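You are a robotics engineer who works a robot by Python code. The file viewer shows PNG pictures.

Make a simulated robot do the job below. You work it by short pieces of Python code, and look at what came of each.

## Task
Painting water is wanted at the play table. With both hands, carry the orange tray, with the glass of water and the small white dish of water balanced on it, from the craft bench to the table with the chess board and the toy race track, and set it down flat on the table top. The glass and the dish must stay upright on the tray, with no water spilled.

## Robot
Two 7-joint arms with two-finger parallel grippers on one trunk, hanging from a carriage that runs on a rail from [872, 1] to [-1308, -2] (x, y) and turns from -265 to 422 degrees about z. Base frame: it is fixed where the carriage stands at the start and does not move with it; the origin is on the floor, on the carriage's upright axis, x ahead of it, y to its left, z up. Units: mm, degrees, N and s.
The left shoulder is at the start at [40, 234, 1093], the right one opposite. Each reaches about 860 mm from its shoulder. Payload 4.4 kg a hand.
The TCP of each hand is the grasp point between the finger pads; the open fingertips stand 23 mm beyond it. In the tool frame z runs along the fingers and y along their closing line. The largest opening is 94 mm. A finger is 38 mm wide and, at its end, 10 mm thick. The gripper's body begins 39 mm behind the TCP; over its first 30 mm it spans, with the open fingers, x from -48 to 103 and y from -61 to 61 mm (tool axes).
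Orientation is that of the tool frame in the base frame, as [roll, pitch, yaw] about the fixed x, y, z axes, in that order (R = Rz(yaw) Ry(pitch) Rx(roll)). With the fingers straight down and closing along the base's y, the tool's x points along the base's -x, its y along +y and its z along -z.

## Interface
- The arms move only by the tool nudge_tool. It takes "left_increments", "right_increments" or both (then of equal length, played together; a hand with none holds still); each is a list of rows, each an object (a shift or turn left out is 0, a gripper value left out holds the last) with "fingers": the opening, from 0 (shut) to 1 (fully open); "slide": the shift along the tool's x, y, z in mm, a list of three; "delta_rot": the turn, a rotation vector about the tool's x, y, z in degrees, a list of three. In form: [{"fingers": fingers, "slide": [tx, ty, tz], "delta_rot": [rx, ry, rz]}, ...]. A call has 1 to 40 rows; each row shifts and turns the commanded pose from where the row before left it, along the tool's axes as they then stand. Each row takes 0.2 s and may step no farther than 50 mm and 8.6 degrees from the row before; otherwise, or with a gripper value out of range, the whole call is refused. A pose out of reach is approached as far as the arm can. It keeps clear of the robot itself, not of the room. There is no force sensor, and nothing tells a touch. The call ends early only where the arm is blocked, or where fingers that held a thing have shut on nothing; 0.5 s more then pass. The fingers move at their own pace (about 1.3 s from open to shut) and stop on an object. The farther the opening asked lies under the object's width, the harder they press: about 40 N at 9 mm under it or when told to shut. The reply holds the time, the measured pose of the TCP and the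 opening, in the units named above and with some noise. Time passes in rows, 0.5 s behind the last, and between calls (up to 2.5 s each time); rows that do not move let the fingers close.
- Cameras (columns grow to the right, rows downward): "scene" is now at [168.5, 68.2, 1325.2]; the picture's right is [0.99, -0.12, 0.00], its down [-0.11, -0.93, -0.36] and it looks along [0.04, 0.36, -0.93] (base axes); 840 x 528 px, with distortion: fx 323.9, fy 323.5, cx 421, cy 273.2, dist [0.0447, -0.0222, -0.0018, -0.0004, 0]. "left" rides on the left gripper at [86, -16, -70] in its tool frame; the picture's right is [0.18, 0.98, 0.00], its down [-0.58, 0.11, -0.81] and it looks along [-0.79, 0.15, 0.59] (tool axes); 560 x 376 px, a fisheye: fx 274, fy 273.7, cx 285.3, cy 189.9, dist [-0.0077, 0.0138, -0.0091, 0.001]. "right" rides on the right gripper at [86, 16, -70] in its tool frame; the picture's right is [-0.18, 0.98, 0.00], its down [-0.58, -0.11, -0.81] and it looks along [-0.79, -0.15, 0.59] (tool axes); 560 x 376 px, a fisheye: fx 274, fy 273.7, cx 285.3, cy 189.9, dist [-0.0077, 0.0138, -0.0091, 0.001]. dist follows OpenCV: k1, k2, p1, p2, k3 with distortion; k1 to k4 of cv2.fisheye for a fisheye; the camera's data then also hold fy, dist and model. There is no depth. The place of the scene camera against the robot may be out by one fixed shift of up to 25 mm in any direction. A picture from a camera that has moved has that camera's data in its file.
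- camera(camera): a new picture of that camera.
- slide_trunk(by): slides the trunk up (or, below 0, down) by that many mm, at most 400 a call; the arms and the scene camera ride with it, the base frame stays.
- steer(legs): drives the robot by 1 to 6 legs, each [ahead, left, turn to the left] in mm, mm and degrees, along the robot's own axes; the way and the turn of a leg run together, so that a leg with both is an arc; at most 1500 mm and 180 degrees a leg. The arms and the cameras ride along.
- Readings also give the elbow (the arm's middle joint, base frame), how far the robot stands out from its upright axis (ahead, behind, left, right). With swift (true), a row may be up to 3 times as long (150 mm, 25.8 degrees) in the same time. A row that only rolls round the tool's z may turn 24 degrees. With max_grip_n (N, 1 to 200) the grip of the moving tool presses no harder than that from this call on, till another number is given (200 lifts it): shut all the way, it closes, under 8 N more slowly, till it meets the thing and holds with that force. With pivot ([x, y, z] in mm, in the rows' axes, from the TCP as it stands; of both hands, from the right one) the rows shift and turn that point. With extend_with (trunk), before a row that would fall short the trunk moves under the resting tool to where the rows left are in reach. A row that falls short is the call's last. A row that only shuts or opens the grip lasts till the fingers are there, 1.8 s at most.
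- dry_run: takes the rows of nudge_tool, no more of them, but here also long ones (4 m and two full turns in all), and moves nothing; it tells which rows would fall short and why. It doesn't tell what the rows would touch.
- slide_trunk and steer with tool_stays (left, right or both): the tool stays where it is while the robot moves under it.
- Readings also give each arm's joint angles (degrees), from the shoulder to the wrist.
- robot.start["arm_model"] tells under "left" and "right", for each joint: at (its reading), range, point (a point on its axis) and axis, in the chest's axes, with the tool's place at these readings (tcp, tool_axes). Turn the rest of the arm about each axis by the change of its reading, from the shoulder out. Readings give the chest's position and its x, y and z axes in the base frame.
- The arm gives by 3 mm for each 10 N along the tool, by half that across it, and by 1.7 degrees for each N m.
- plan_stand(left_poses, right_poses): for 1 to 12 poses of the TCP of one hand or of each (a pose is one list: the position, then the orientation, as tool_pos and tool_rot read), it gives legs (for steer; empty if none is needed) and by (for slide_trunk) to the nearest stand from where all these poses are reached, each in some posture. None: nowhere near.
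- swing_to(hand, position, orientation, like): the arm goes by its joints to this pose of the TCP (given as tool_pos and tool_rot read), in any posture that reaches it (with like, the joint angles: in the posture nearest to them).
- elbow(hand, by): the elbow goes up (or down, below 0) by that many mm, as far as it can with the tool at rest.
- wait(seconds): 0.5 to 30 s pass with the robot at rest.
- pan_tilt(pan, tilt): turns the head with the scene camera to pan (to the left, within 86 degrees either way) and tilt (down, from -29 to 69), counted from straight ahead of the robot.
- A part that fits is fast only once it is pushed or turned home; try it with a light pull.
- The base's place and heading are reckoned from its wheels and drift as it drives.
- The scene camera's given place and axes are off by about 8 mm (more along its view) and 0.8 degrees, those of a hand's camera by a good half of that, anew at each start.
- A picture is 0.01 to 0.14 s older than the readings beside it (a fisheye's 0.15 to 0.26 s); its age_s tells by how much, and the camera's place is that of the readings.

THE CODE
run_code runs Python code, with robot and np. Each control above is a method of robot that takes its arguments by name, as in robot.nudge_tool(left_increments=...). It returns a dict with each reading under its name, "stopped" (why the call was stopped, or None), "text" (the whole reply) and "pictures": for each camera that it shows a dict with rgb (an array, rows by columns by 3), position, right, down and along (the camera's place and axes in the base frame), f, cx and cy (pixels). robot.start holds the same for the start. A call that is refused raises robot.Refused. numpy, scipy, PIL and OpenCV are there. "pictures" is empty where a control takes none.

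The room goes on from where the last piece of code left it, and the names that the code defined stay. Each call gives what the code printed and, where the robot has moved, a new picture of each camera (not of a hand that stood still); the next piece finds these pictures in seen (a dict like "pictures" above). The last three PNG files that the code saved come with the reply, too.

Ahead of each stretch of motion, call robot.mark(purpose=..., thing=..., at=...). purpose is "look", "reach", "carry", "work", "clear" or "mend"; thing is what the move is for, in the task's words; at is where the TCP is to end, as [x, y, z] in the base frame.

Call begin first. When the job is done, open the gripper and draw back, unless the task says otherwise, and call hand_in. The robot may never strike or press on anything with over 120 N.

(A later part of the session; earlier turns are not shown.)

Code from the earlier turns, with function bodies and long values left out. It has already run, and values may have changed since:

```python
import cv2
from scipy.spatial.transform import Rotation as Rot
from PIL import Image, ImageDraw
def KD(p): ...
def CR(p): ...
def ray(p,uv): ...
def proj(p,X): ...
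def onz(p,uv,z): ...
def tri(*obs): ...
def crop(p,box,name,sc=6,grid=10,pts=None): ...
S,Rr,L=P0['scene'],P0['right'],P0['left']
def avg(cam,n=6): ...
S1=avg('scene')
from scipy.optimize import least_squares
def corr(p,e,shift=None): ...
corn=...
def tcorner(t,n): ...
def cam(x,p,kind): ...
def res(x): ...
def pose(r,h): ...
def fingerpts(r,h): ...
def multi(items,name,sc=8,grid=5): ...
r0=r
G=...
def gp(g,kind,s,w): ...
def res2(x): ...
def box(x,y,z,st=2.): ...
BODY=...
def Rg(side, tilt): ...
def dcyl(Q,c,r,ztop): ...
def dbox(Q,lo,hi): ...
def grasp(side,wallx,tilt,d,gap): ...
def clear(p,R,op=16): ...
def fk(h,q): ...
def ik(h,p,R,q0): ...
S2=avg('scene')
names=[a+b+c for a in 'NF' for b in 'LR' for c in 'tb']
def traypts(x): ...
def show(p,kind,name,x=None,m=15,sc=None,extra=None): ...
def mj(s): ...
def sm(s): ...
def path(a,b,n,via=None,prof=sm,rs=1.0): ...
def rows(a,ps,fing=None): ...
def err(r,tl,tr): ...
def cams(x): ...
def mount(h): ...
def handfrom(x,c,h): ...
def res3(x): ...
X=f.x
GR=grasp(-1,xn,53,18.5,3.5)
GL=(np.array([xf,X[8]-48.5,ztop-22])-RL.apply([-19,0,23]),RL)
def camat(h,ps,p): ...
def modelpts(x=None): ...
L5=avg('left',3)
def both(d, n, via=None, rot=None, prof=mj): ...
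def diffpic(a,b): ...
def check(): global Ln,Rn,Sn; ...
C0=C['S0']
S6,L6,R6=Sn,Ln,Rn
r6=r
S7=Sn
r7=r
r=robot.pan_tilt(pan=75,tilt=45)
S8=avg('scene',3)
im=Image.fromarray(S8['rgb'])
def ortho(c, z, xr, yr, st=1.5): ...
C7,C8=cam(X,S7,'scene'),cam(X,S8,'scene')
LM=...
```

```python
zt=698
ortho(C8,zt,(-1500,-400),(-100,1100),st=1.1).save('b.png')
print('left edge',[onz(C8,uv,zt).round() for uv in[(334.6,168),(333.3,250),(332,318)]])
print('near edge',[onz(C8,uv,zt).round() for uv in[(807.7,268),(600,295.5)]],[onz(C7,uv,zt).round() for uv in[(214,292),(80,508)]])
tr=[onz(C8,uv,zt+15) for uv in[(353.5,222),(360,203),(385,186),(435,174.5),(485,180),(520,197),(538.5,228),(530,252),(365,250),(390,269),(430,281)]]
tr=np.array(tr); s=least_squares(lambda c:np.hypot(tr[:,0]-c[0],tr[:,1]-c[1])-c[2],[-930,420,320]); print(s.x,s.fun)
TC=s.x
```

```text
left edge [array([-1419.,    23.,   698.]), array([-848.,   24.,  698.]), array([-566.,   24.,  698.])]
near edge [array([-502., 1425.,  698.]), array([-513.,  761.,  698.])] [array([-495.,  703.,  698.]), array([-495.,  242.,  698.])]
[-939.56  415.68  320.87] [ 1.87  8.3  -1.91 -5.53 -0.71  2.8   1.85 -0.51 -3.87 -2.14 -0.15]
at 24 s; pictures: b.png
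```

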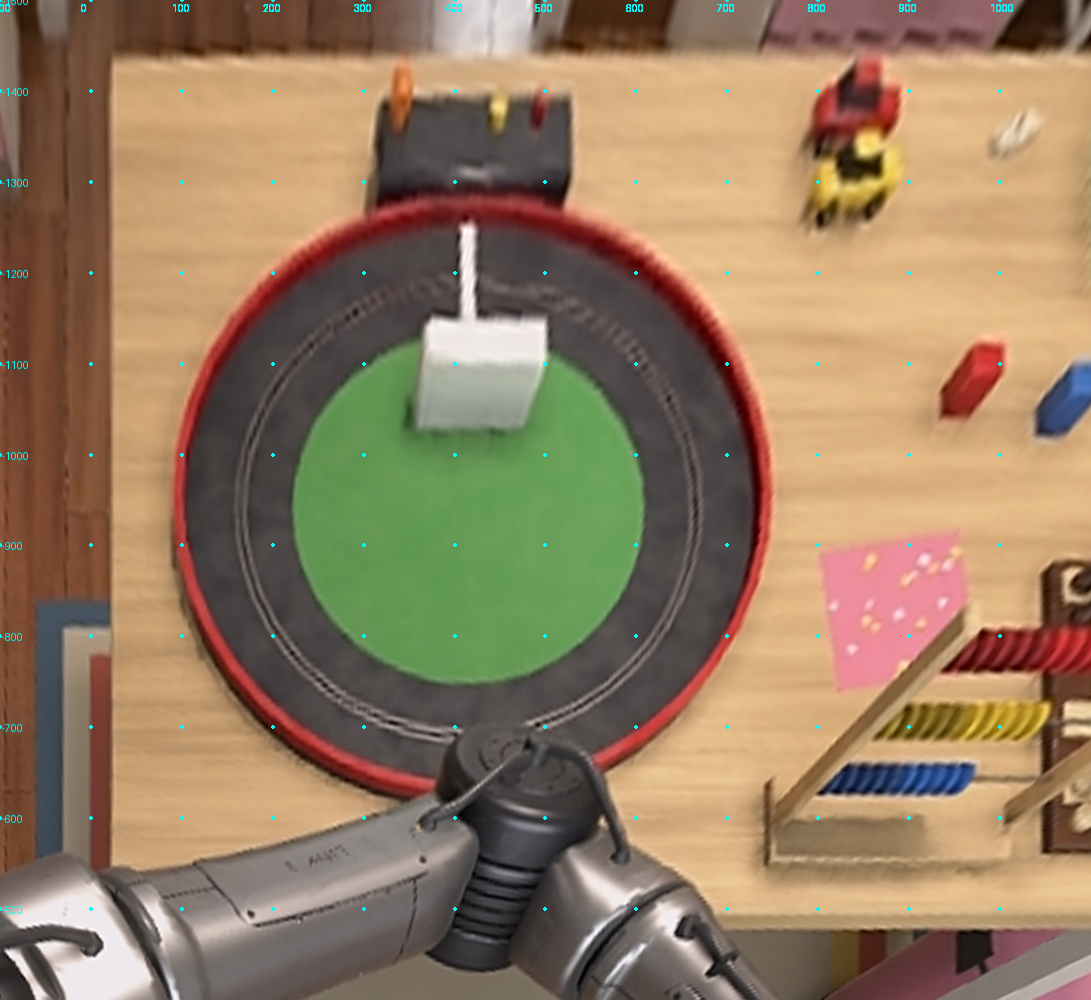

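```python
robot.mark(purpose="carry",thing="orange tray with the glass and the dish",at=[-610,-32,935])
r=robot.steer(legs=[[0,0,85.1],[200,0,0]]); print(r['text'])
robot.mark(purpose="look",thing="table with the chess board and the toy race track",at=[float(v) for v in r['left_tool_pos']])
r=robot.pan_tilt(pan=-20,tilt=60); check(); S9,L9,R9,r9=Sn,Ln,Rn,r
C9=cam(X,S9,'scene')
ortho(C9,zt,(-1100,-400),(-100,900),st=.8).save('b.png')
```

```text
time: 30.0
left_tool_pos: [-608.8, -36.8, 933.8]
left_tool_rot: [-180.0, -33.1, 90.3]
left_width: 3.4
left_joint angles: [68.8, 30.1, -65.2, 103.4, 87.3, -76.4, 157.4]
left_elbow: [-457.3, -400.6, 982.9]
right_tool_pos: [-472.2, 39.3, 937.9]
right_tool_rot: [-179.9, -52.9, -89.9]
right_width: 3.6
right_joint angles: [66.1, 46.7, -73.5, 132.1, 85.7, -47.6, 169.2]
right_elbow: [-402.4, 483.9, 988.3]
trunk travel left (down, up): [-230.0, 540.0]
robot x, y, heading: [-100.6, 1.1, -179.8]
stands out: [559.0, 94.0, 474.0, 561.0]
chest position: [-98.0, -0.4, 1092.6]
chest axes: [[-1.0, -0.0071, -0.0009], [0.0071, -1.0, -0.0001], [-0.0009, -0.0001, 1.0]]
head pan, tilt: [74.9, 44.9]
at 32 s; pictures: scene, right, left, a.png, b.png
```

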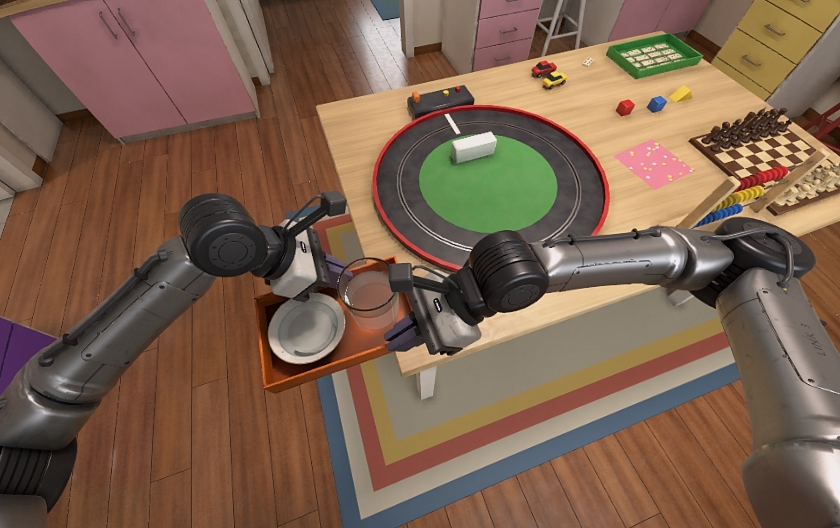

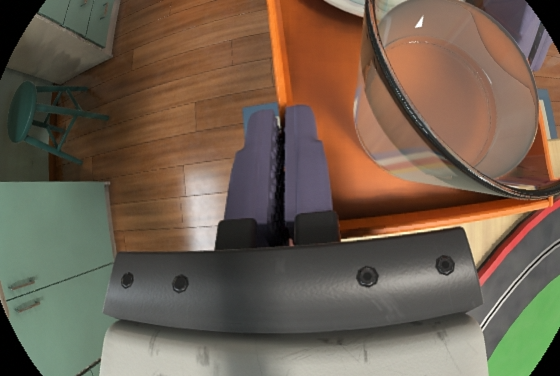

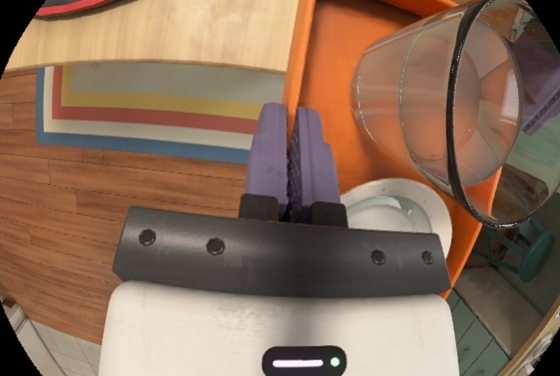

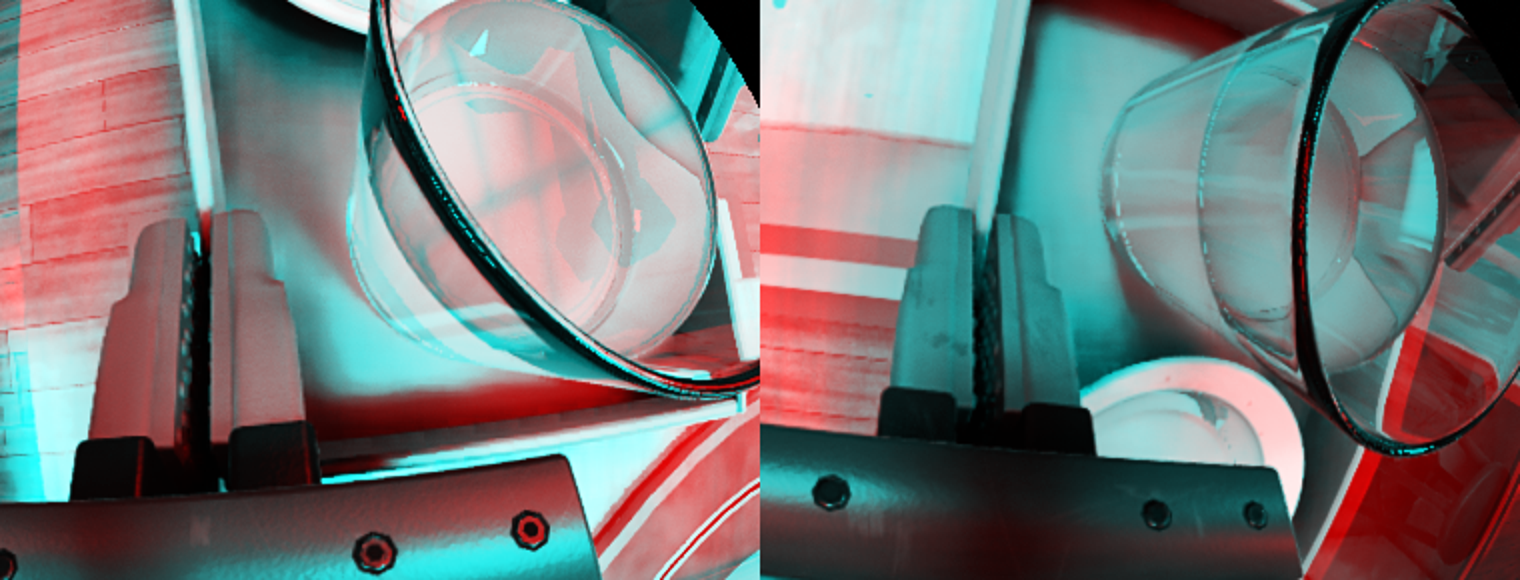

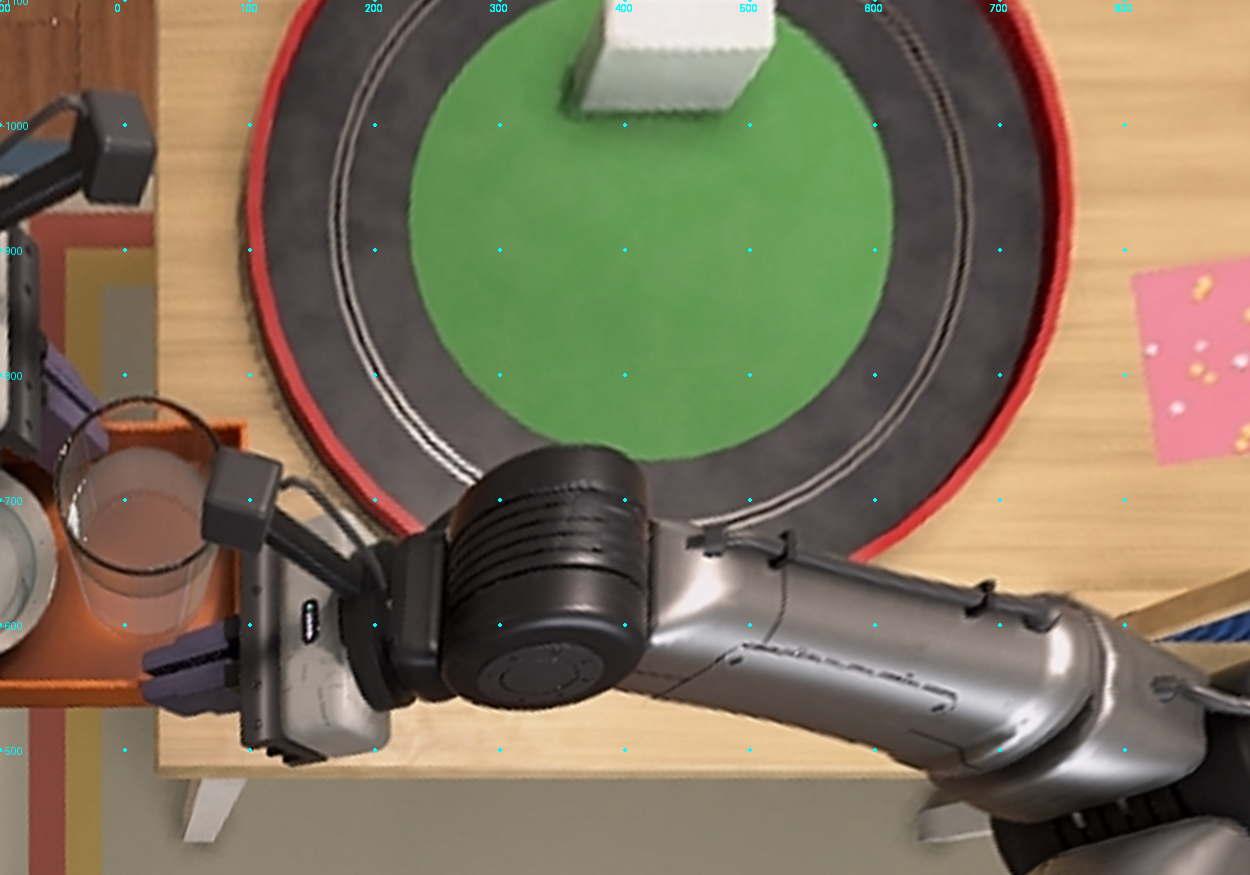

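```python
crop(S9,(245,225,485,400),'a.png',sc=6)
crop(S9,(600,95,830,215),'b.png',sc=6)
multi([(S8,(550,435,690,528)),(S8,(415,170,465,215)),(S9,(435,105,505,170))],'c.png',sc=6,grid=10)
```

```text
at 32 s; pictures: a.png, b.png, c.png
```

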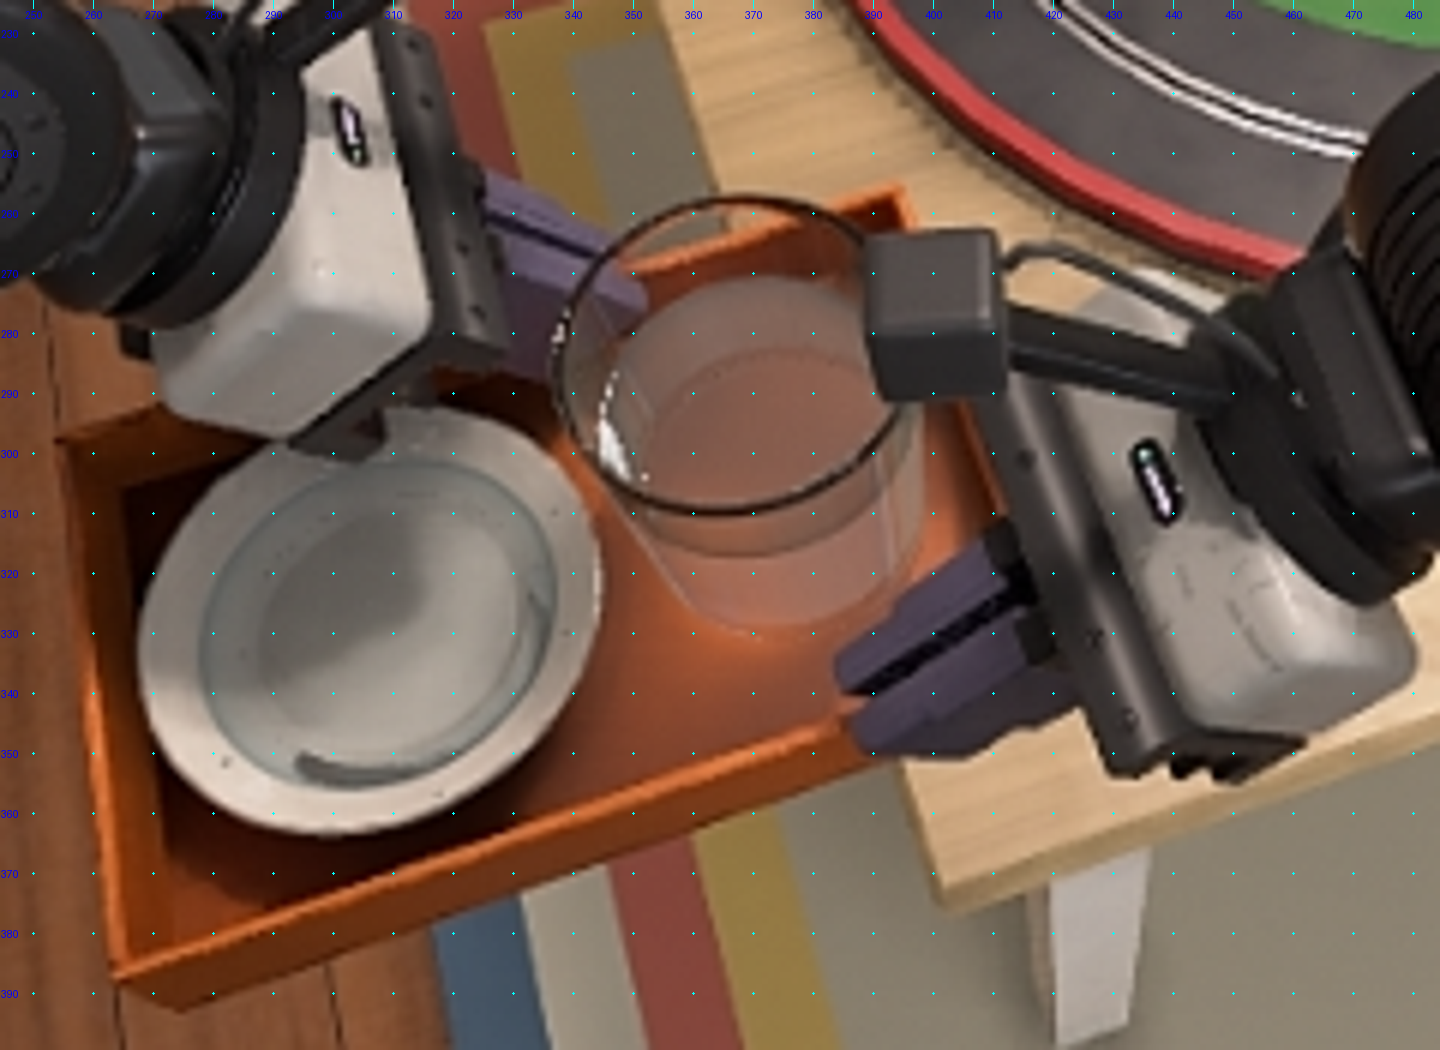

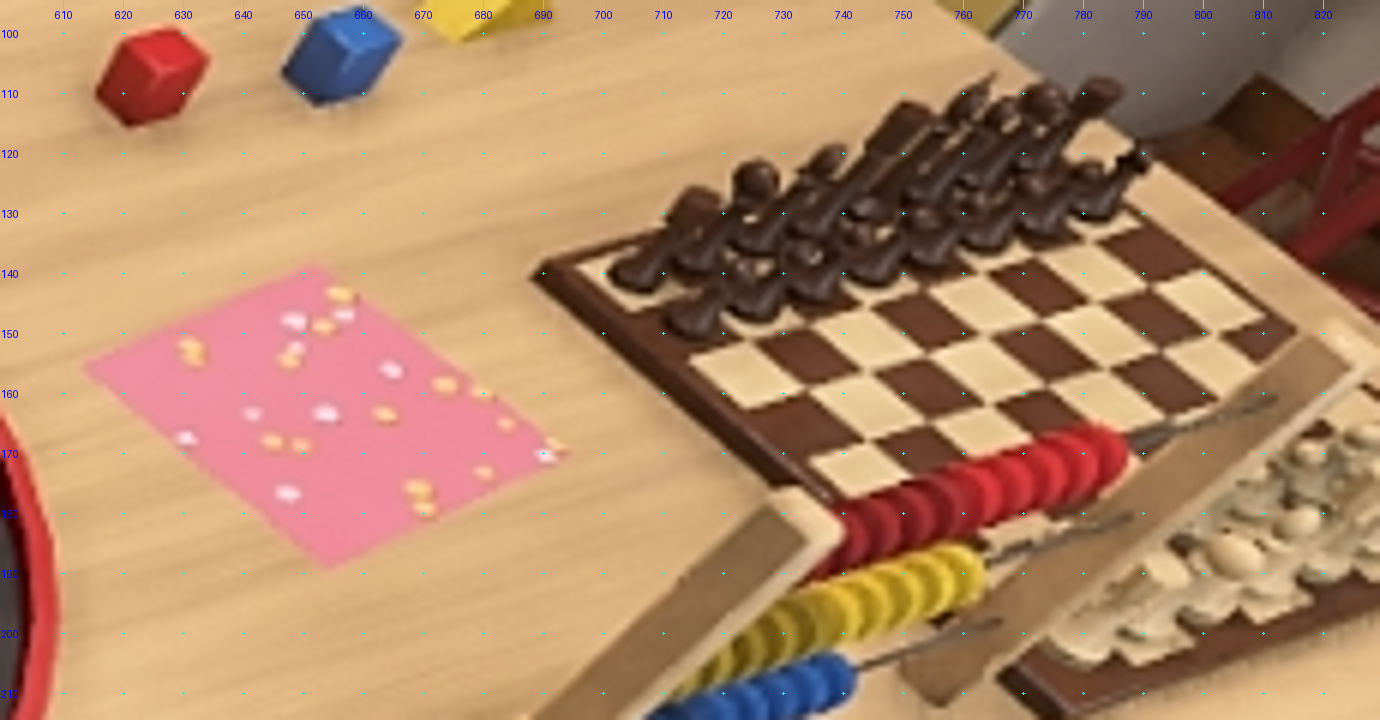

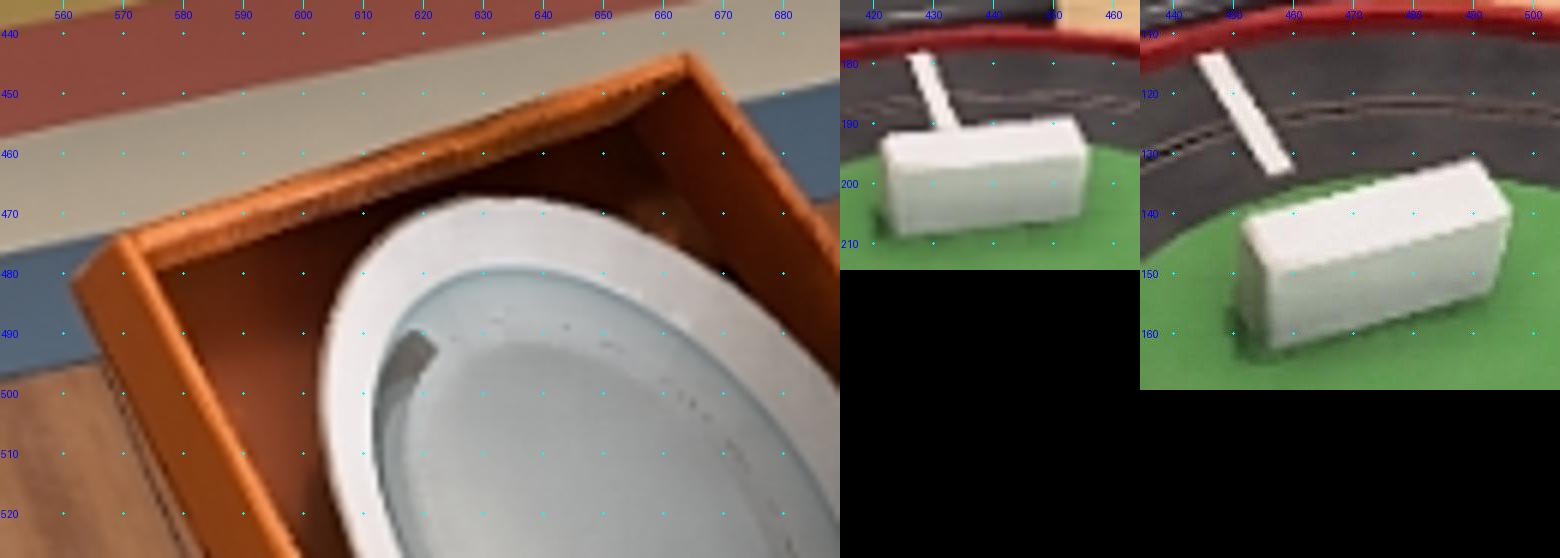

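```python
def chest(r_):
    M=np.array(r_['chest axes']).T; u,_,vt=np.linalg.svd(M); return np.array(r_['chest position']),u@vt
V2={'S0':S,'S1':S1,'S2':S2,'S6':S6,'S7':S7,'S8':S8,'S9':S9}; v2=list(V2)
held={'S6':(r6,{'FLt':(317.7,333.7),'FRt':(457.7,333.3),'NLt':(294.5,429.7),'NLb':(302,437)}),
'S7':(r7,{'FLt':(325.3,322.3),'FRt':(462.7,321.7),'NLt':(304.7,413.5),'NLb':(311.7,421.3)}),
'S8':(r7,{'FLt':(664.7,443),'NLt':(568.5,473.3),'NLb':(561.3,481.5)}),
'S9':(r9,{'FLt':(253.5,297.5),'FRt':(395,255.3),'NLt':(263,388),'NLb':(274.5,393.3)})}
TL={'nap1':{'S0':(35.3,133),'S7':(151.3,254.3),'S8':(578.3,242.3),'S9':(654.7,189.7)},
'dotA':{'S0':(20.3,130.8),'S7':(139,249.8),'S8':(575.3,233.2),'S9':(647.4,176.6)},
'dotB':{'S0':(13.3,118),'S7':(138.2,236.7),'S8':(583.7,224.9),'S9':(653.8,163.4)},
'dotC':{'S0':(1.3,139),'S7':(119,253.6),'S8':(563,225.7),'S9':(630.5,167.5)},
'nap2':{'S7':(95.3,256.2),'S8':(551,216.5),'S9':(612.7,155.3)},
'chess':{'S0':(122.5,66),'S7':(247,208.6),'S8':(681.3,270)},
'tc':{'S7':(302,150.5),'S8':(807.7,268)},'fl':{'S8':(334.3,166),'S9':(316,105.5)}}
tl=list(TL)
def cams2(y):
    return {k:corr(corr(V2[k],y[:6],y[6:9]),np.r_[0,0,0,y[14+6*i+3:14+6*i+6]],y[14+6*i:14+6*i+3]) for i,k in enumerate(v2)}
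t0=np.array([X[0]-209.5,X[1],0,X[5]+134-1092.7]); o=14+6*len(v2)
def heldcorner(y,r_,n_):
    c,M=chest(r_); return c+M@tcorner([y[9],y[10],y[11],X[3],X[4],y[12],X[6]],n_)
def res4(y):
    Cc=cams2(y); out=[]
    for k in('S0','S1','S2'):
        for n_,uv in corn[k].items(): out+=list((proj(Cc[k],tcorner(X[:7],n_))[0]-uv)/.5)
    for v,h,k,s,uv in G:
        if v[0]=='S':
            p,R=pose(r0,h); out+=list((proj(Cc[v],p+R.apply(gp(X[36:43],k,s,47)))[0]-uv)/1.2)
    for k,(r_,c) in held.items():
        for n_,uv in c.items(): out+=list((proj(Cc[k],heldcorner(y,r_,n_))[0]-uv)/.5)
    for i,nm in enumerate(tl):
        for k,uv in TL[nm].items(): out+=list((proj(Cc[k],[y[o+2*i],y[o+2*i+1],y[13]])[0]-uv)/.5)
    out+=list(y[:6]/[5,5,9,.5,.5,.5])+list(y[6:9]/14)+list((y[9:13]-t0)/[1.5,1.5,.3,1.5])+list(y[14:o]/np.tile([1.2,1.2,1,.12,.12,.12],len(v2)))
    return np.array(out)
y0=np.r_[X[15:24],t0,698,np.zeros(6*len(v2)),np.concatenate([onz(C8,TL[n_]['S8'],698)[:2] for n_ in tl])]
f=least_squares(res4,y0); Y=f.x; sd=np.sqrt(np.diag(np.linalg.inv(f.jac.T@f.jac)))
print(Y[:9],Y[9:13]-t0,'table z',Y[13],sd[13],f.cost,np.abs(f.fun).max()); print(Y[14:o].reshape(-1,6))
CC=cams2(Y); C9=CC['S9']; zt=Y[13]
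print('corner',onz(C9,(400.7,372.5),zt),'near',[onz(C9,uv,zt).round(1) for uv in[(484,343),(640,287)]],'left',[onz(C9,uv,zt).round(1) for uv in[(354.3,226),(364.5,256),(316,105.5)]])
print({n_:heldcorner(Y,r9,n_).round(1) for n_ in('NLb','NRb','FLb','FRb')})
ortho(C9,zt,(-1000,-450),(0,500),st=.5).save('b.png')
```

```text
[  2.24   1.67 -14.64   0.43  -0.4    0.15   5.91 -12.95  13.75] [-0.33 -0.43 -0.02  1.04] table z 716.8290188385101 3.86854790801949 18.72215893957029 1.6271575049088562
[[-0.02  0.32  0.47  0.07 -0.01 -0.01]
 [-0.19  0.07  0.4  -0.02  0.05 -0.02]
 [ 0.11 -0.29 -0.13  0.    0.03 -0.04]
 [ 0.25 -0.16 -0.12  0.01  0.03  0.02]
 [-0.37 -0.16 -0.83 -0.02 -0.05  0.02]
 [ 0.15  0.32 -0.13 -0.06 -0.    0.04]
 [ 0.11 -0.2   0.4   0.04 -0.07  0.01]]
corner [-483.29   21.1   716.83] near [array([-482.8,  199.4,  716.8]), array([-485.4,  576.5,  716.8])] left [array([-869.4,   20.9,  716.8]), array([-772.7,   22.4,  716.8]), array([-1395.6,    22.1,   716.8])]
{'NLb': array([-471.6, -152.8,  893.2]), 'NRb': array([-473.1,   66.5,  893.2]), 'FLb': array([-610.5, -153.8,  893.2]), 'FRb': array([-612. ,   65.6,  893.2])}
at 32 s; pictures: b.png
```

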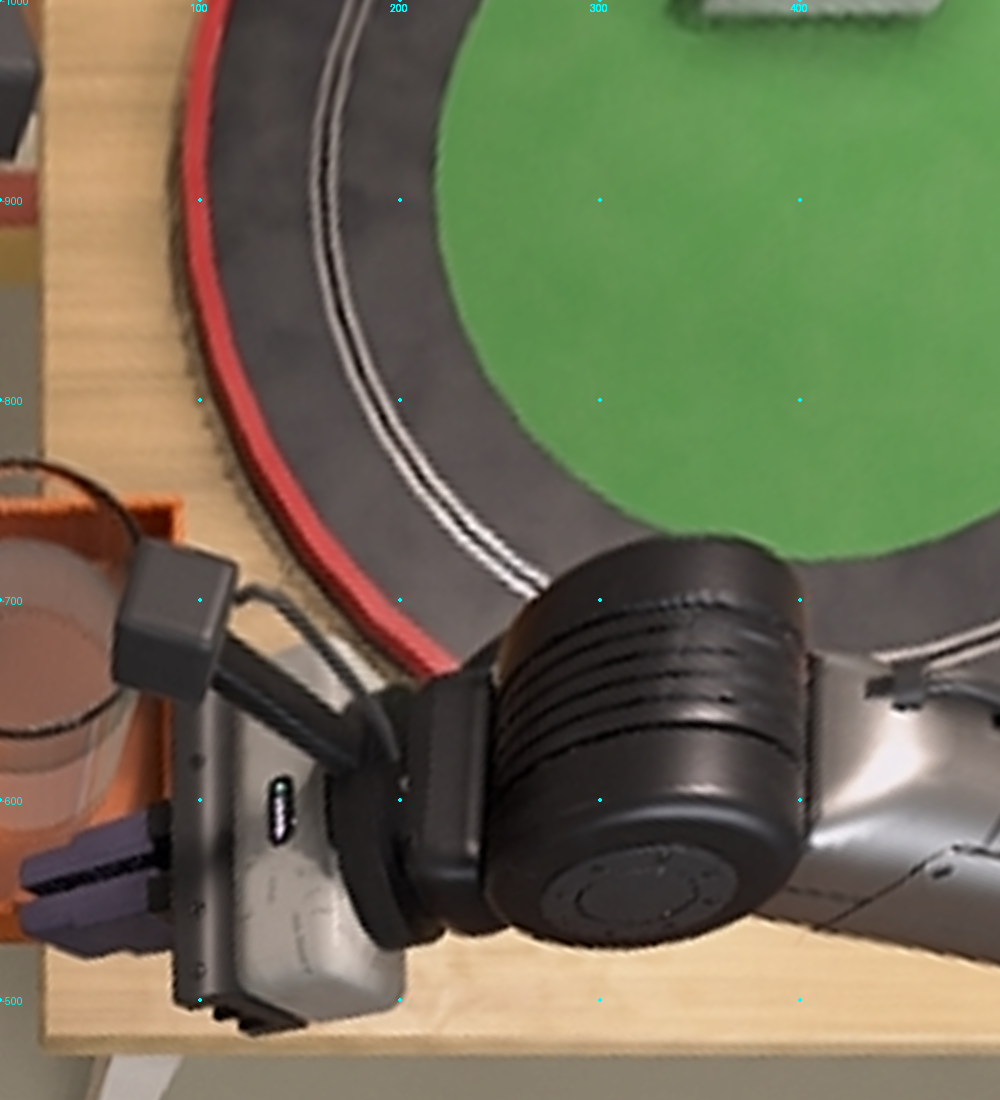

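```python
hsv=cv2.cvtColor(S9['rgb'],cv2.COLOR_RGB2HSV); m=((hsv[...,0]>40)&(hsv[...,0]<70)&(hsv[...,1]>70)).astype('u1'); m[:170]=0; m[240:]=0; m[:,:410]=0; m[:,570:]=0
cs=max(cv2.findContours(m,cv2.RETR_EXTERNAL,cv2.CHAIN_APPROX_NONE)[0],key=len)[:,0]; cs=[c for c in cs if 172<c[1]<228]
g=np.array([onz(C9,c,zt+7) for c in cs]); s=least_squares(lambda c:np.hypot(g[:,0]-c[0],g[:,1]-c[1])-c[2],[-910,410,190],loss='soft_l1'); TC=s.x; print(TC)
rr_=[np.linalg.norm(onz(C9,uv,zt)[:2]-TC[:2]) for uv in[(385.5,226),(398,243),(420,260.5),(440,270)]]; print(rr_); TR=np.mean(rr_)
for m_ in range(4,14): print(m_,round(np.hypot(-483-m_-X[3]-TC[0],21.3+m_+X[4]-TC[1])-TR,1))
c9,M9=chest(r9); Q=Rot.from_matrix(M9); Q=Rot.from_euler('z',Q.as_euler('zyx')[0])
cL=(Q.apply(GL[0]+[-210,0,135])+[c9[0],c9[1],0],Q*GL[1]); cR=(Q.apply(GR[0]+[-210,0,135])+[c9[0],c9[1],0],Q*GR[1]); err(r9,cL,cR)
cen=np.mean([heldcorner(Y,r9,n_) for n_ in('NLb','NRb','FLb','FRb')],0)
goal=np.array([-483-8-X[3]/2,21.3+8+X[4]/2,zt]); D=goal-cen; print(cen,goal,D)
k,a,b=both(D+[0,0,-5],22,via=[D[0],D[1],-15]); print(robot.dry_run(**k)['text'])
for h,t in(('left',a),('right',b)):
    q,e=ik(h,Q.inv().apply(t[0]-c9),Q.inv()*t[1],np.array(r9[h+'_joint angles'])); print(h,q.round(),round(e,1),(Q.apply(fk(h,q)[2][[3,5]])+c9).round())
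```

```text
[-902.04  401.02  185.78]
[np.float64(311.67586830741146), np.float64(315.7511782619457), np.float64(318.28976505169175), np.float64(317.96882416310797)]
4 1.4
5 0.1
6 -1.3
7 -2.7
8 -4.0
9 -5.4
10 -6.7
11 -8.1
12 -9.5
13 -10.8
left err [-0.4  1.6 -1.2] [ 0.1   0.08 -0.05] 3.4
right err [ 0.6 -1.3 -1. ] [ 0.1  -0.06 -0.13] 3.6
[-541.78  -43.65  893.19] [-560.44  138.98  716.83] [ -18.66  182.63 -176.36]
every row is in reach
left [ 59.   3. -77.  72.  73. -60. 151.] 0.0 [[-464. -226.  907.]
 [-627.   57.  890.]]
right [ 38.  66. -67. 113. 113. -44. 108.] 0.1 [[-264.  562.  956.]
 [-494.  353.  854.]]
at 32 s; pictures: scene
```

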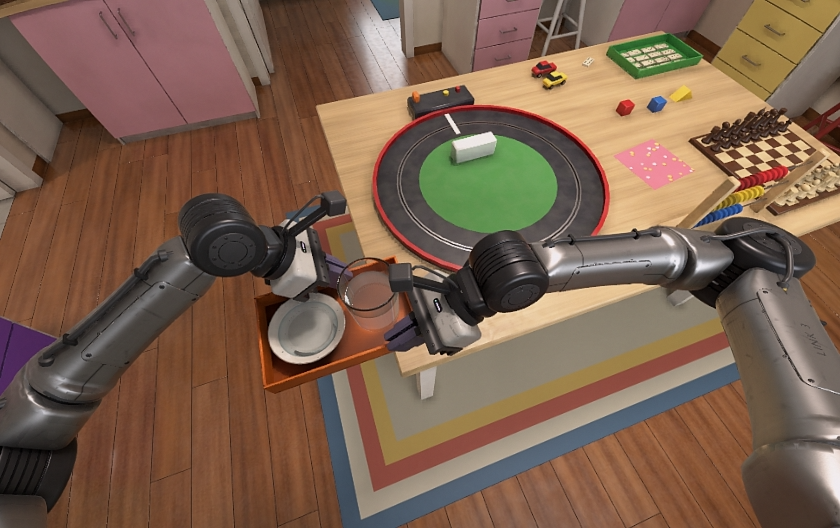

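```python
ortho(C9,zt,(-1450,-400),(-100,1200),st=1.1).save('b.png')
m=(((hsv[...,0]<8)|(hsv[...,0]>170))&(hsv[...,1]>120)&(hsv[...,2]>110)).astype('u1'); m[:100]=0;m[262:]=0;m[:,:368]=0;m[:,613:]=0;m[250:,:402]=0
vv,uu=np.nonzero(m)
for hgt in(15,20,25):
    P=np.array([onz(C9,(u,v),zt+hgt)[:2] for u,v in zip(uu,vv)])-TC[:2]; a=np.degrees(np.arctan2(P[:,1],P[:,0])); rad=np.hypot(*P.T)
    print(hgt,[(b,round(float(np.percentile(rad[(abs(a-b)<8)&(rad<340)],97)))) for b in range(-165,180,30) if ((abs(a-b)<8)&(rad<340)).sum()>20])
ed=box((-X[3]/2,X[3]/2),(-X[4]/2,X[4]/2),(-9,9),6); ed=ed[np.isclose(abs(ed[:,2]),3)][:,:2]
def dbx(P,lo,hi): return np.linalg.norm(np.maximum(0,np.maximum(np.array(lo)-P,P-np.array(hi))),axis=1).min()
def margin(v,TR=313):
    c,s_=np.cos(np.radians(v[2])),np.sin(np.radians(v[2])); P=ed@np.array([[c,s_],[-s_,c]])+v[:2]
    return min((-483-P[:,0]).min(),(P[:,0]+1395).min(),(P[:,1]-21.3).min(),(np.hypot(*(P-TC[:2]).T)-TR).min(),dbx(P,(-620,718),(-525,975)),dbx(P,(-1300,300),(-1200,500)),dbx(P,(-880,780),(-712,950)))
from scipy.optimize import minimize
for nm,st_ in(('near corner',(-570,130)),('by abacus',(-570,610)),('far corner',(-1300,150))):
    for ang in(0,-20,-45,90,20,45):
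        s=minimize(lambda v:-margin(np.r_[v,ang]),st_,method='Nelder-Mead'); print(nm,ang,s.x.round(),round(-s.fun,1))
```

```text
15 [(-165, 316), (-135, 314), (-105, 312), (-75, 311), (-45, 310), (45, 313), (75, 315), (105, 317), (135, 317), (165, 318)]
20 [(-165, 311), (-135, 310), (-105, 312), (-75, 313), (-45, 313), (45, 311), (75, 311), (105, 310), (135, 310), (165, 310)]
25 [(-165, 305), (-135, 306), (-105, 311), (-75, 315), (-45, 316), (45, 310), (75, 306), (105, 304), (135, 302), (165, 302)]
near corner 0 [-557.  135.] 4.2
near corner -20 [-587.  149.] 0.8
near corner -45 [-611.  149.] 1.4
near corner 90 [-593.   91.] -0.1
near corner 20 [-570.  132.] -15.7
near corner 45 [-594.  133.] -15.3
by abacus 0 [-559.  665.] 0.0
by abacus -20 [-593.  745.] 0.0
by abacus -45 [-619.  773.] 0.0
by abacus 90 [-600.  720.] 0.0
by abacus 20 [-592.  665.] 0.0
by abacus 45 [-613.  688.] 0.0
far corner 0 [-1293.   161.] 29.7
far corner -20 [-1283.   158.] 9.6
far corner -45 [-1262.   154.] 6.4
far corner 90 [-1264.   112.] 21.4
far corner 20 [-1259.   161.] 12.5
far corner 45 [-1244.   161.] 12.7
at 32 s; pictures: b.png
```

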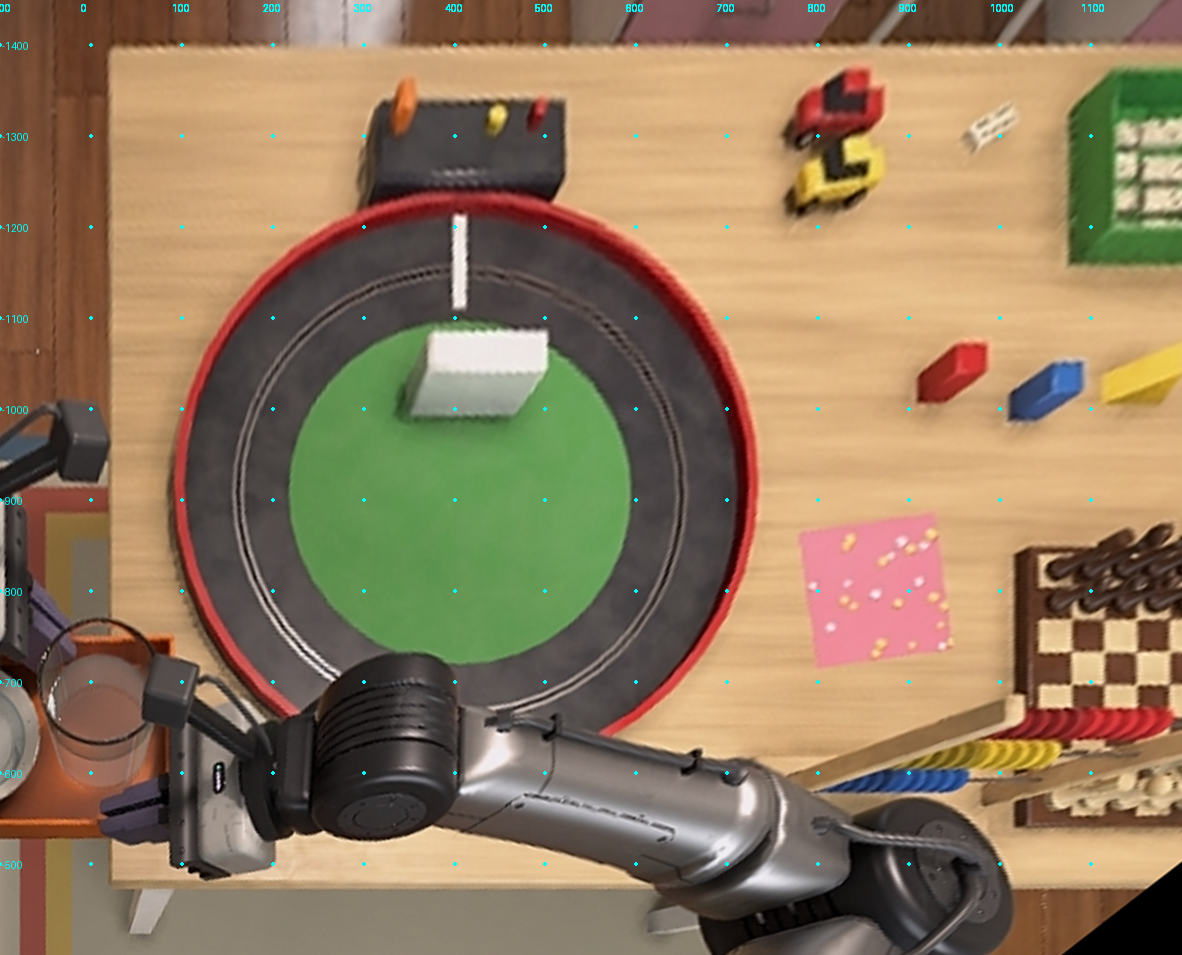

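```python
print('lever',tri((CC['S8'],(406.5,162.5)),(C9,(415,91.5))),'box top',tri((CC['S8'],(450,168)),(C9,(473,95))),'building',tri((CC['S8'],(455.7,194.5)),(C9,(496,139.5))))
k,a,b=both([-11,205,-180],22,via=[-11,205,-15]); print(robot.dry_run(**k)['text'])
for h,t in(('left',a),('right',b)):
    q,e=ik(h,Q.inv().apply(t[0]-c9),Q.inv()*t[1],np.array(r9[h+'_joint angles'])); print(h,q.round(),round(e,1),(Q.apply(fk(h,q)[2][[3,5]])+c9+[-740,0,0]).round())
B=b[0]+[-740,0,0]+b[1].apply(np.vstack([BODY,box((-38,38),(-38,38),(-130,-95),3),box((-50,50),(-55,55),(-210,-120),4)])); print(dbox(B,(-1300,295,700),(-1200,500,760)),dbox(B,(-1290,312,700),(-1220,340,785)))
o_,d_=ray(cam(X,R9,'right'),(2,188)); print('lowest free view under the trunk',o_+d_*(c9[0]-o_[0])/d_[0])
multi([(L5,(330,165,465,260)),(L9,(330,165,465,260))],'a.png',sc=6,grid=10)
```

```text
lever (array([-1293.3,   328.7,   757. ]), [1.4, 1.4]) box top (array([-1225.7,   499.9,   748.9]), [0.6, 0.6]) building (array([-987.6,  461.3,  768.8]), [0.5, 0.5])
every row is in reach
left [ 60.   0. -78.  70.  72. -60. 153.] 0.0 [[-1204.  -208.   908.]
 [-1360.    79.   891.]]
right [ 37.  69. -67. 113. 117. -44. 103.] 0.1 [[ -990.   571.   969.]
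 [-1227.   376.   856.]]
0.0 0.0
lowest free view under the trunk [-98.9    4.75 882.77]
at 32 s; pictures: scene, a.png
```

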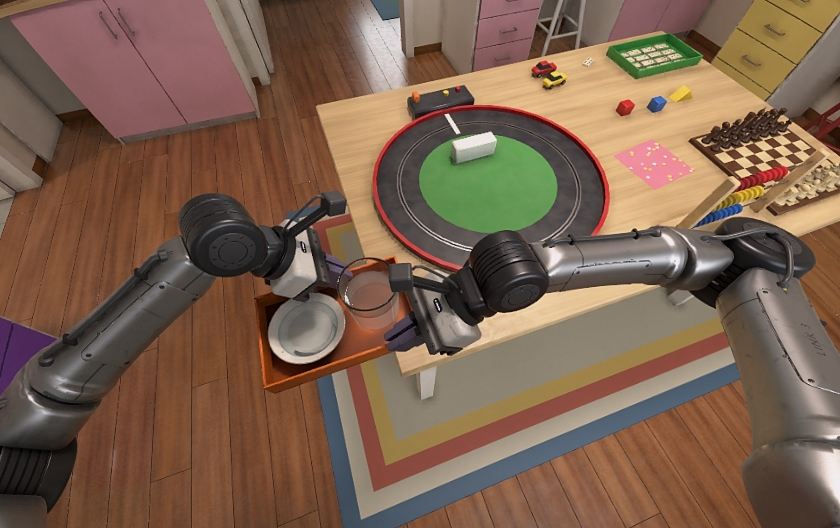

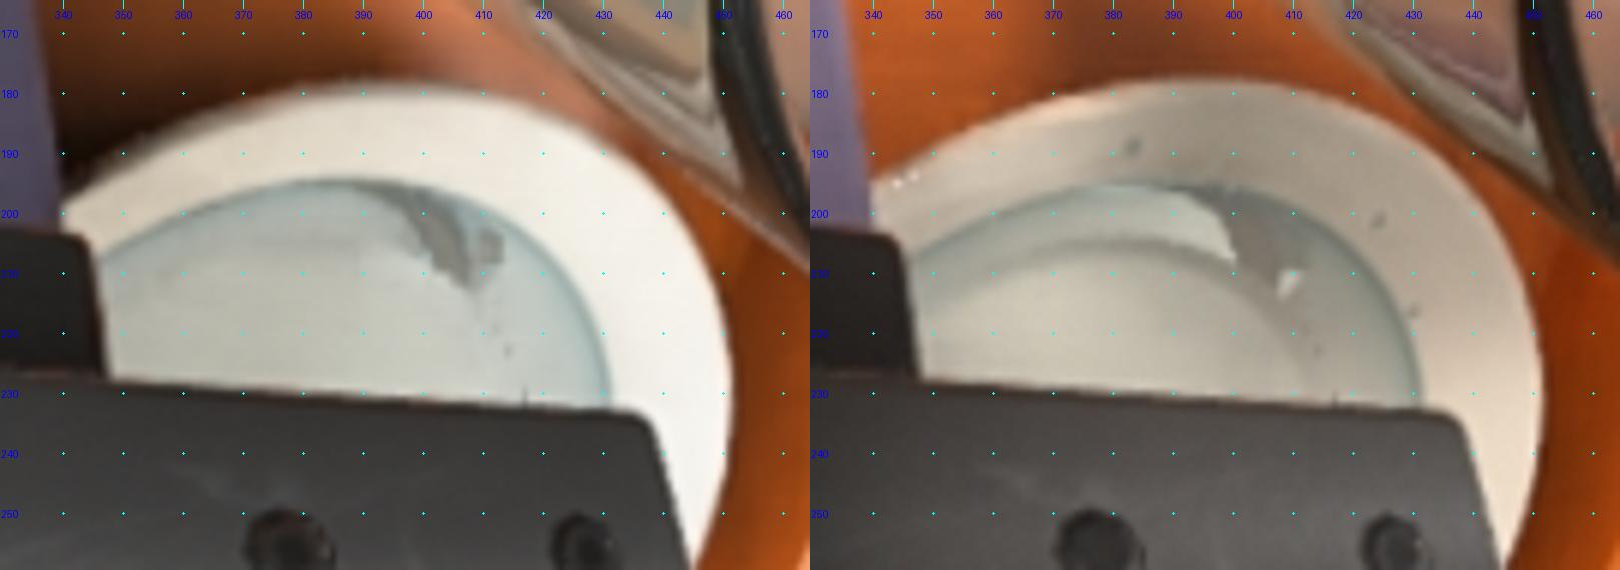

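```python
S9b,L9b,R9b=avg('scene',8),avg('left',8),avg('right',8)
def enh(p):
    q=dict(p); a=p['rgb'].astype('f4'); q['rgb']=np.clip(a+2.0*(a-cv2.GaussianBlur(a,(0,0),2.5))-25,0,255).astype('u1'); return q
multi([(enh(S6),(310,340,395,425)),(enh(S7),(318,325,403,410)),(enh(S9b),(263,285,348,370))],'a.png',sc=6,grid=0)
crop(enh(L9b),(300,0,560,260),'b.png',sc=4,grid=0)
crop(enh(R9b),(280,0,560,230),'c.png',sc=4,grid=0)
```

```text
at 32 s; pictures: a.png, b.png, c.png
```

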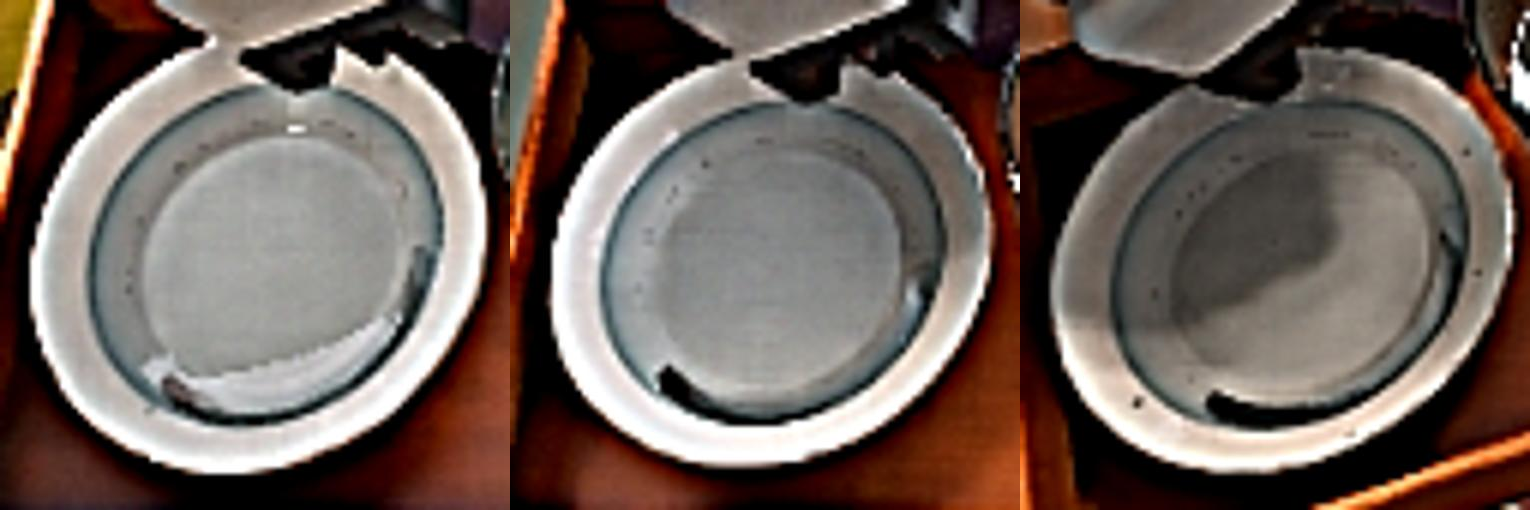

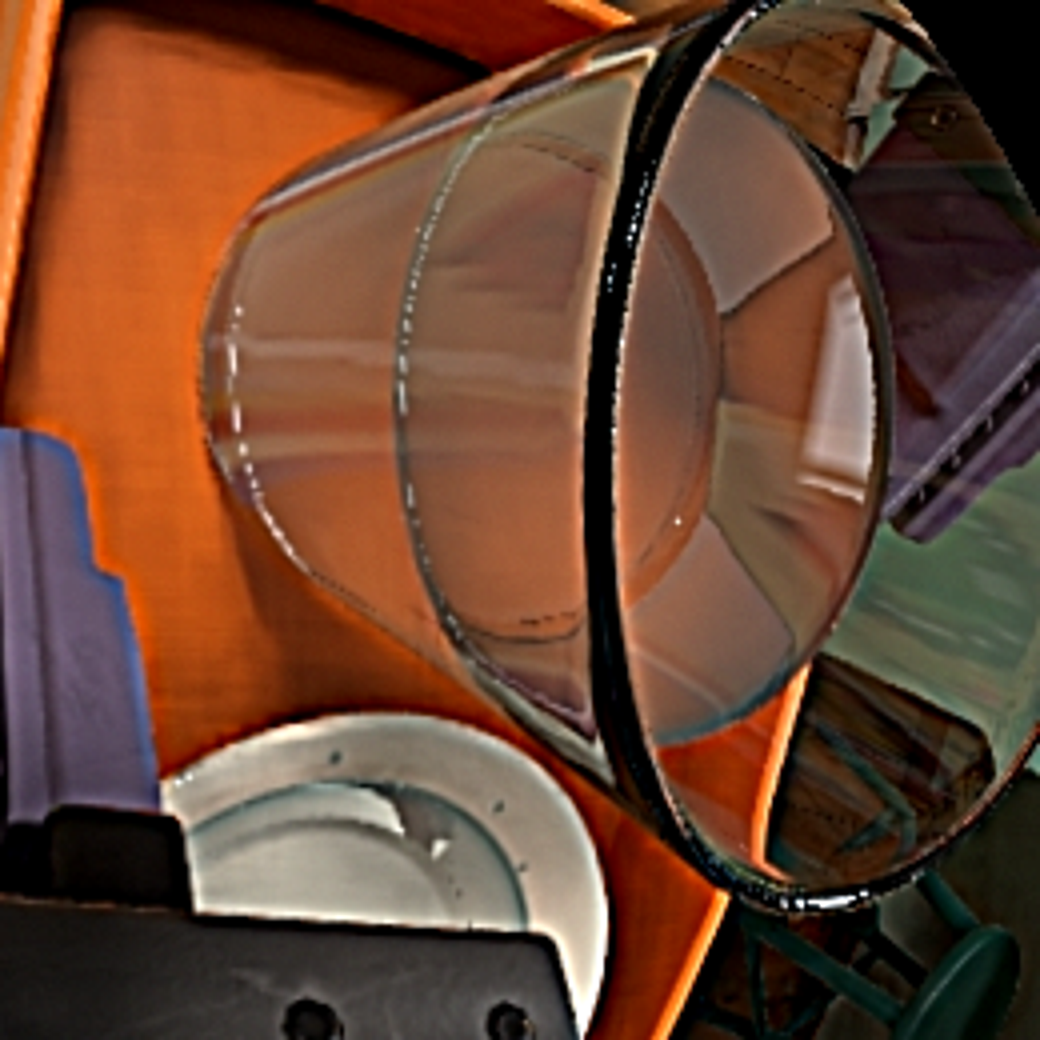

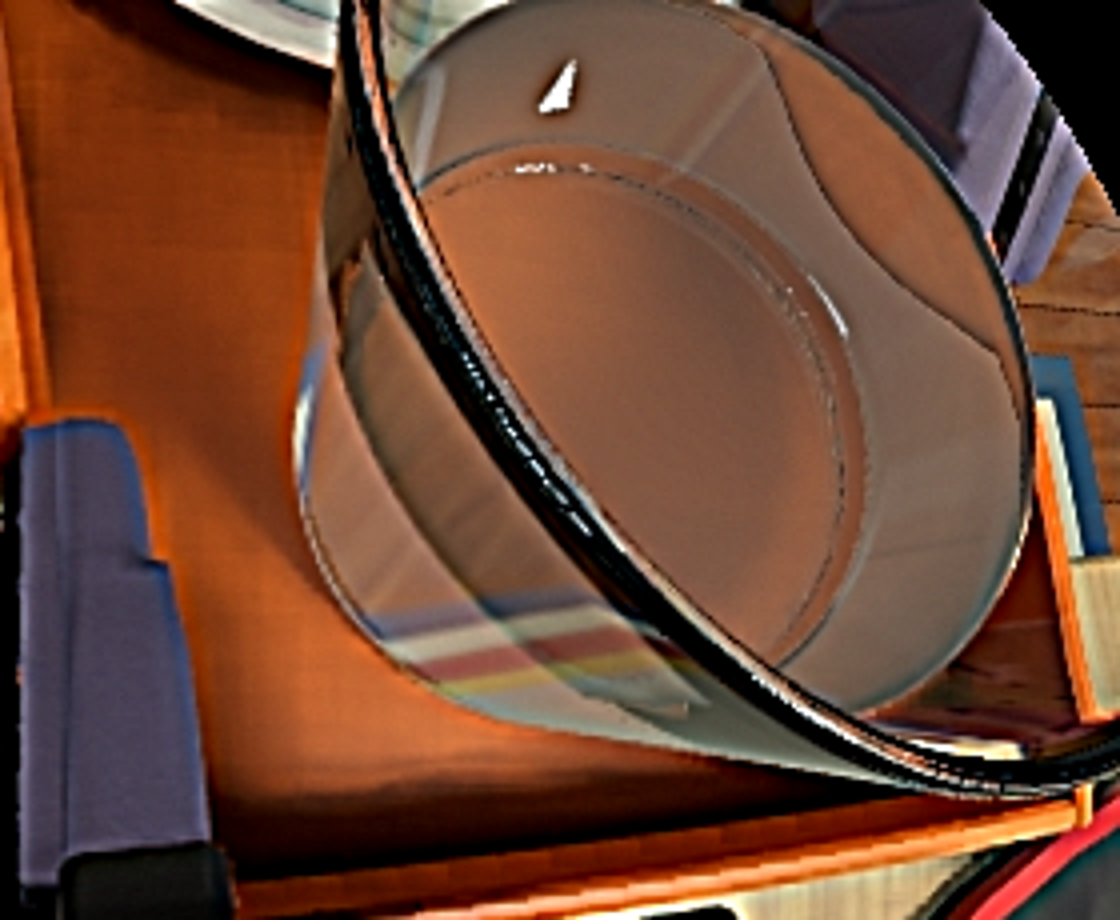

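```python
goal=np.array([-483-4.5-X[3]/2,21.3+4.5+X[4]/2,zt]); D=goal-cen+[0,0,34]; print(D)
k,eL,eR=both(D,22,via=[D[0],D[1]*.9,-15],rot=[0,0,-.3])
robot.mark(purpose="carry",thing="orange tray with the glass and the dish",at=[float(v) for v in eL[0]-[0,0,34]])
r=robot.nudge_tool(**k); cL,cR=eL,eR; print(r['text']); err(r,cL,cR)
S10,L10,R10,r10=avg('scene',5),avg('left',5),avg('right',5),r
def scam(p): return corr(corr(p,Y[:6],Y[6:9]),np.r_[0,0,0,Y[o-3:o]],Y[o-6:o-3])
C10=scam(S10); cen10=cen+D
def tp(c,yaw=180.1): return np.array([tcorner([c[0],c[1],yaw,X[3],X[4],c[2],X[6]],n_) for n_ in names])
uv=proj(C10,np.vstack([tp(cen10),tp(goal)[1::2]]))
crop(S10,(360,240,550,390),'a.png',sc=7,pts=uv)
crop(R10,(0,0,560,376),'b.png',sc=3,grid=20);crop(L10,(0,0,560,376),'c.png',sc=3,grid=20)
```

```text
[ -15.16  179.13 -142.36]
time: 36.9
left_tool_pos: [-624.9, 144.2, 792.4]
left_tool_rot: [-179.9, -33.3, 89.9]
left_width: 3.4
left_joint angles: [61.2, 4.0, -74.9, 76.1, 72.9, -63.8, 153.9]
left_elbow: [-472.6, -233.8, 920.8]
right_tool_pos: [-488.2, 219.5, 796.6]
right_tool_rot: [179.7, -53.0, -90.0]
right_width: 3.6
right_joint angles: [45.1, 68.7, -72.0, 117.9, 113.9, -42.2, 112.6]
right_elbow: [-265.9, 571.9, 985.0]
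left joints allow a turn about the tool's z of: [320.0, -20.0]
right joints allow a turn about the tool's z of: [60.0, -290.0]
trunk travel left (down, up): [-230.0, 540.0]
robot x, y, heading: [-100.8, 1.1, -179.8]
stands out: [576.0, 94.0, 304.0, 648.0]
chest position: [-99.0, -1.3, 1094.1]
chest axes: [[-1.0, -0.0071, -0.0004], [0.0071, -1.0, 0.0001], [-0.0004, 0.0001, 1.0]]
head pan, tilt: [-19.9, 60.1]
left err [-0.2  2.4 -0.6] [ 0.3   0.08 -0.15] 3.4
right err [ 1.4 -0.7  0.8] [-0.    0.18 -0.35] 3.6
at 37 s; pictures: scene, right, left, a.png, b.png, c.png
```

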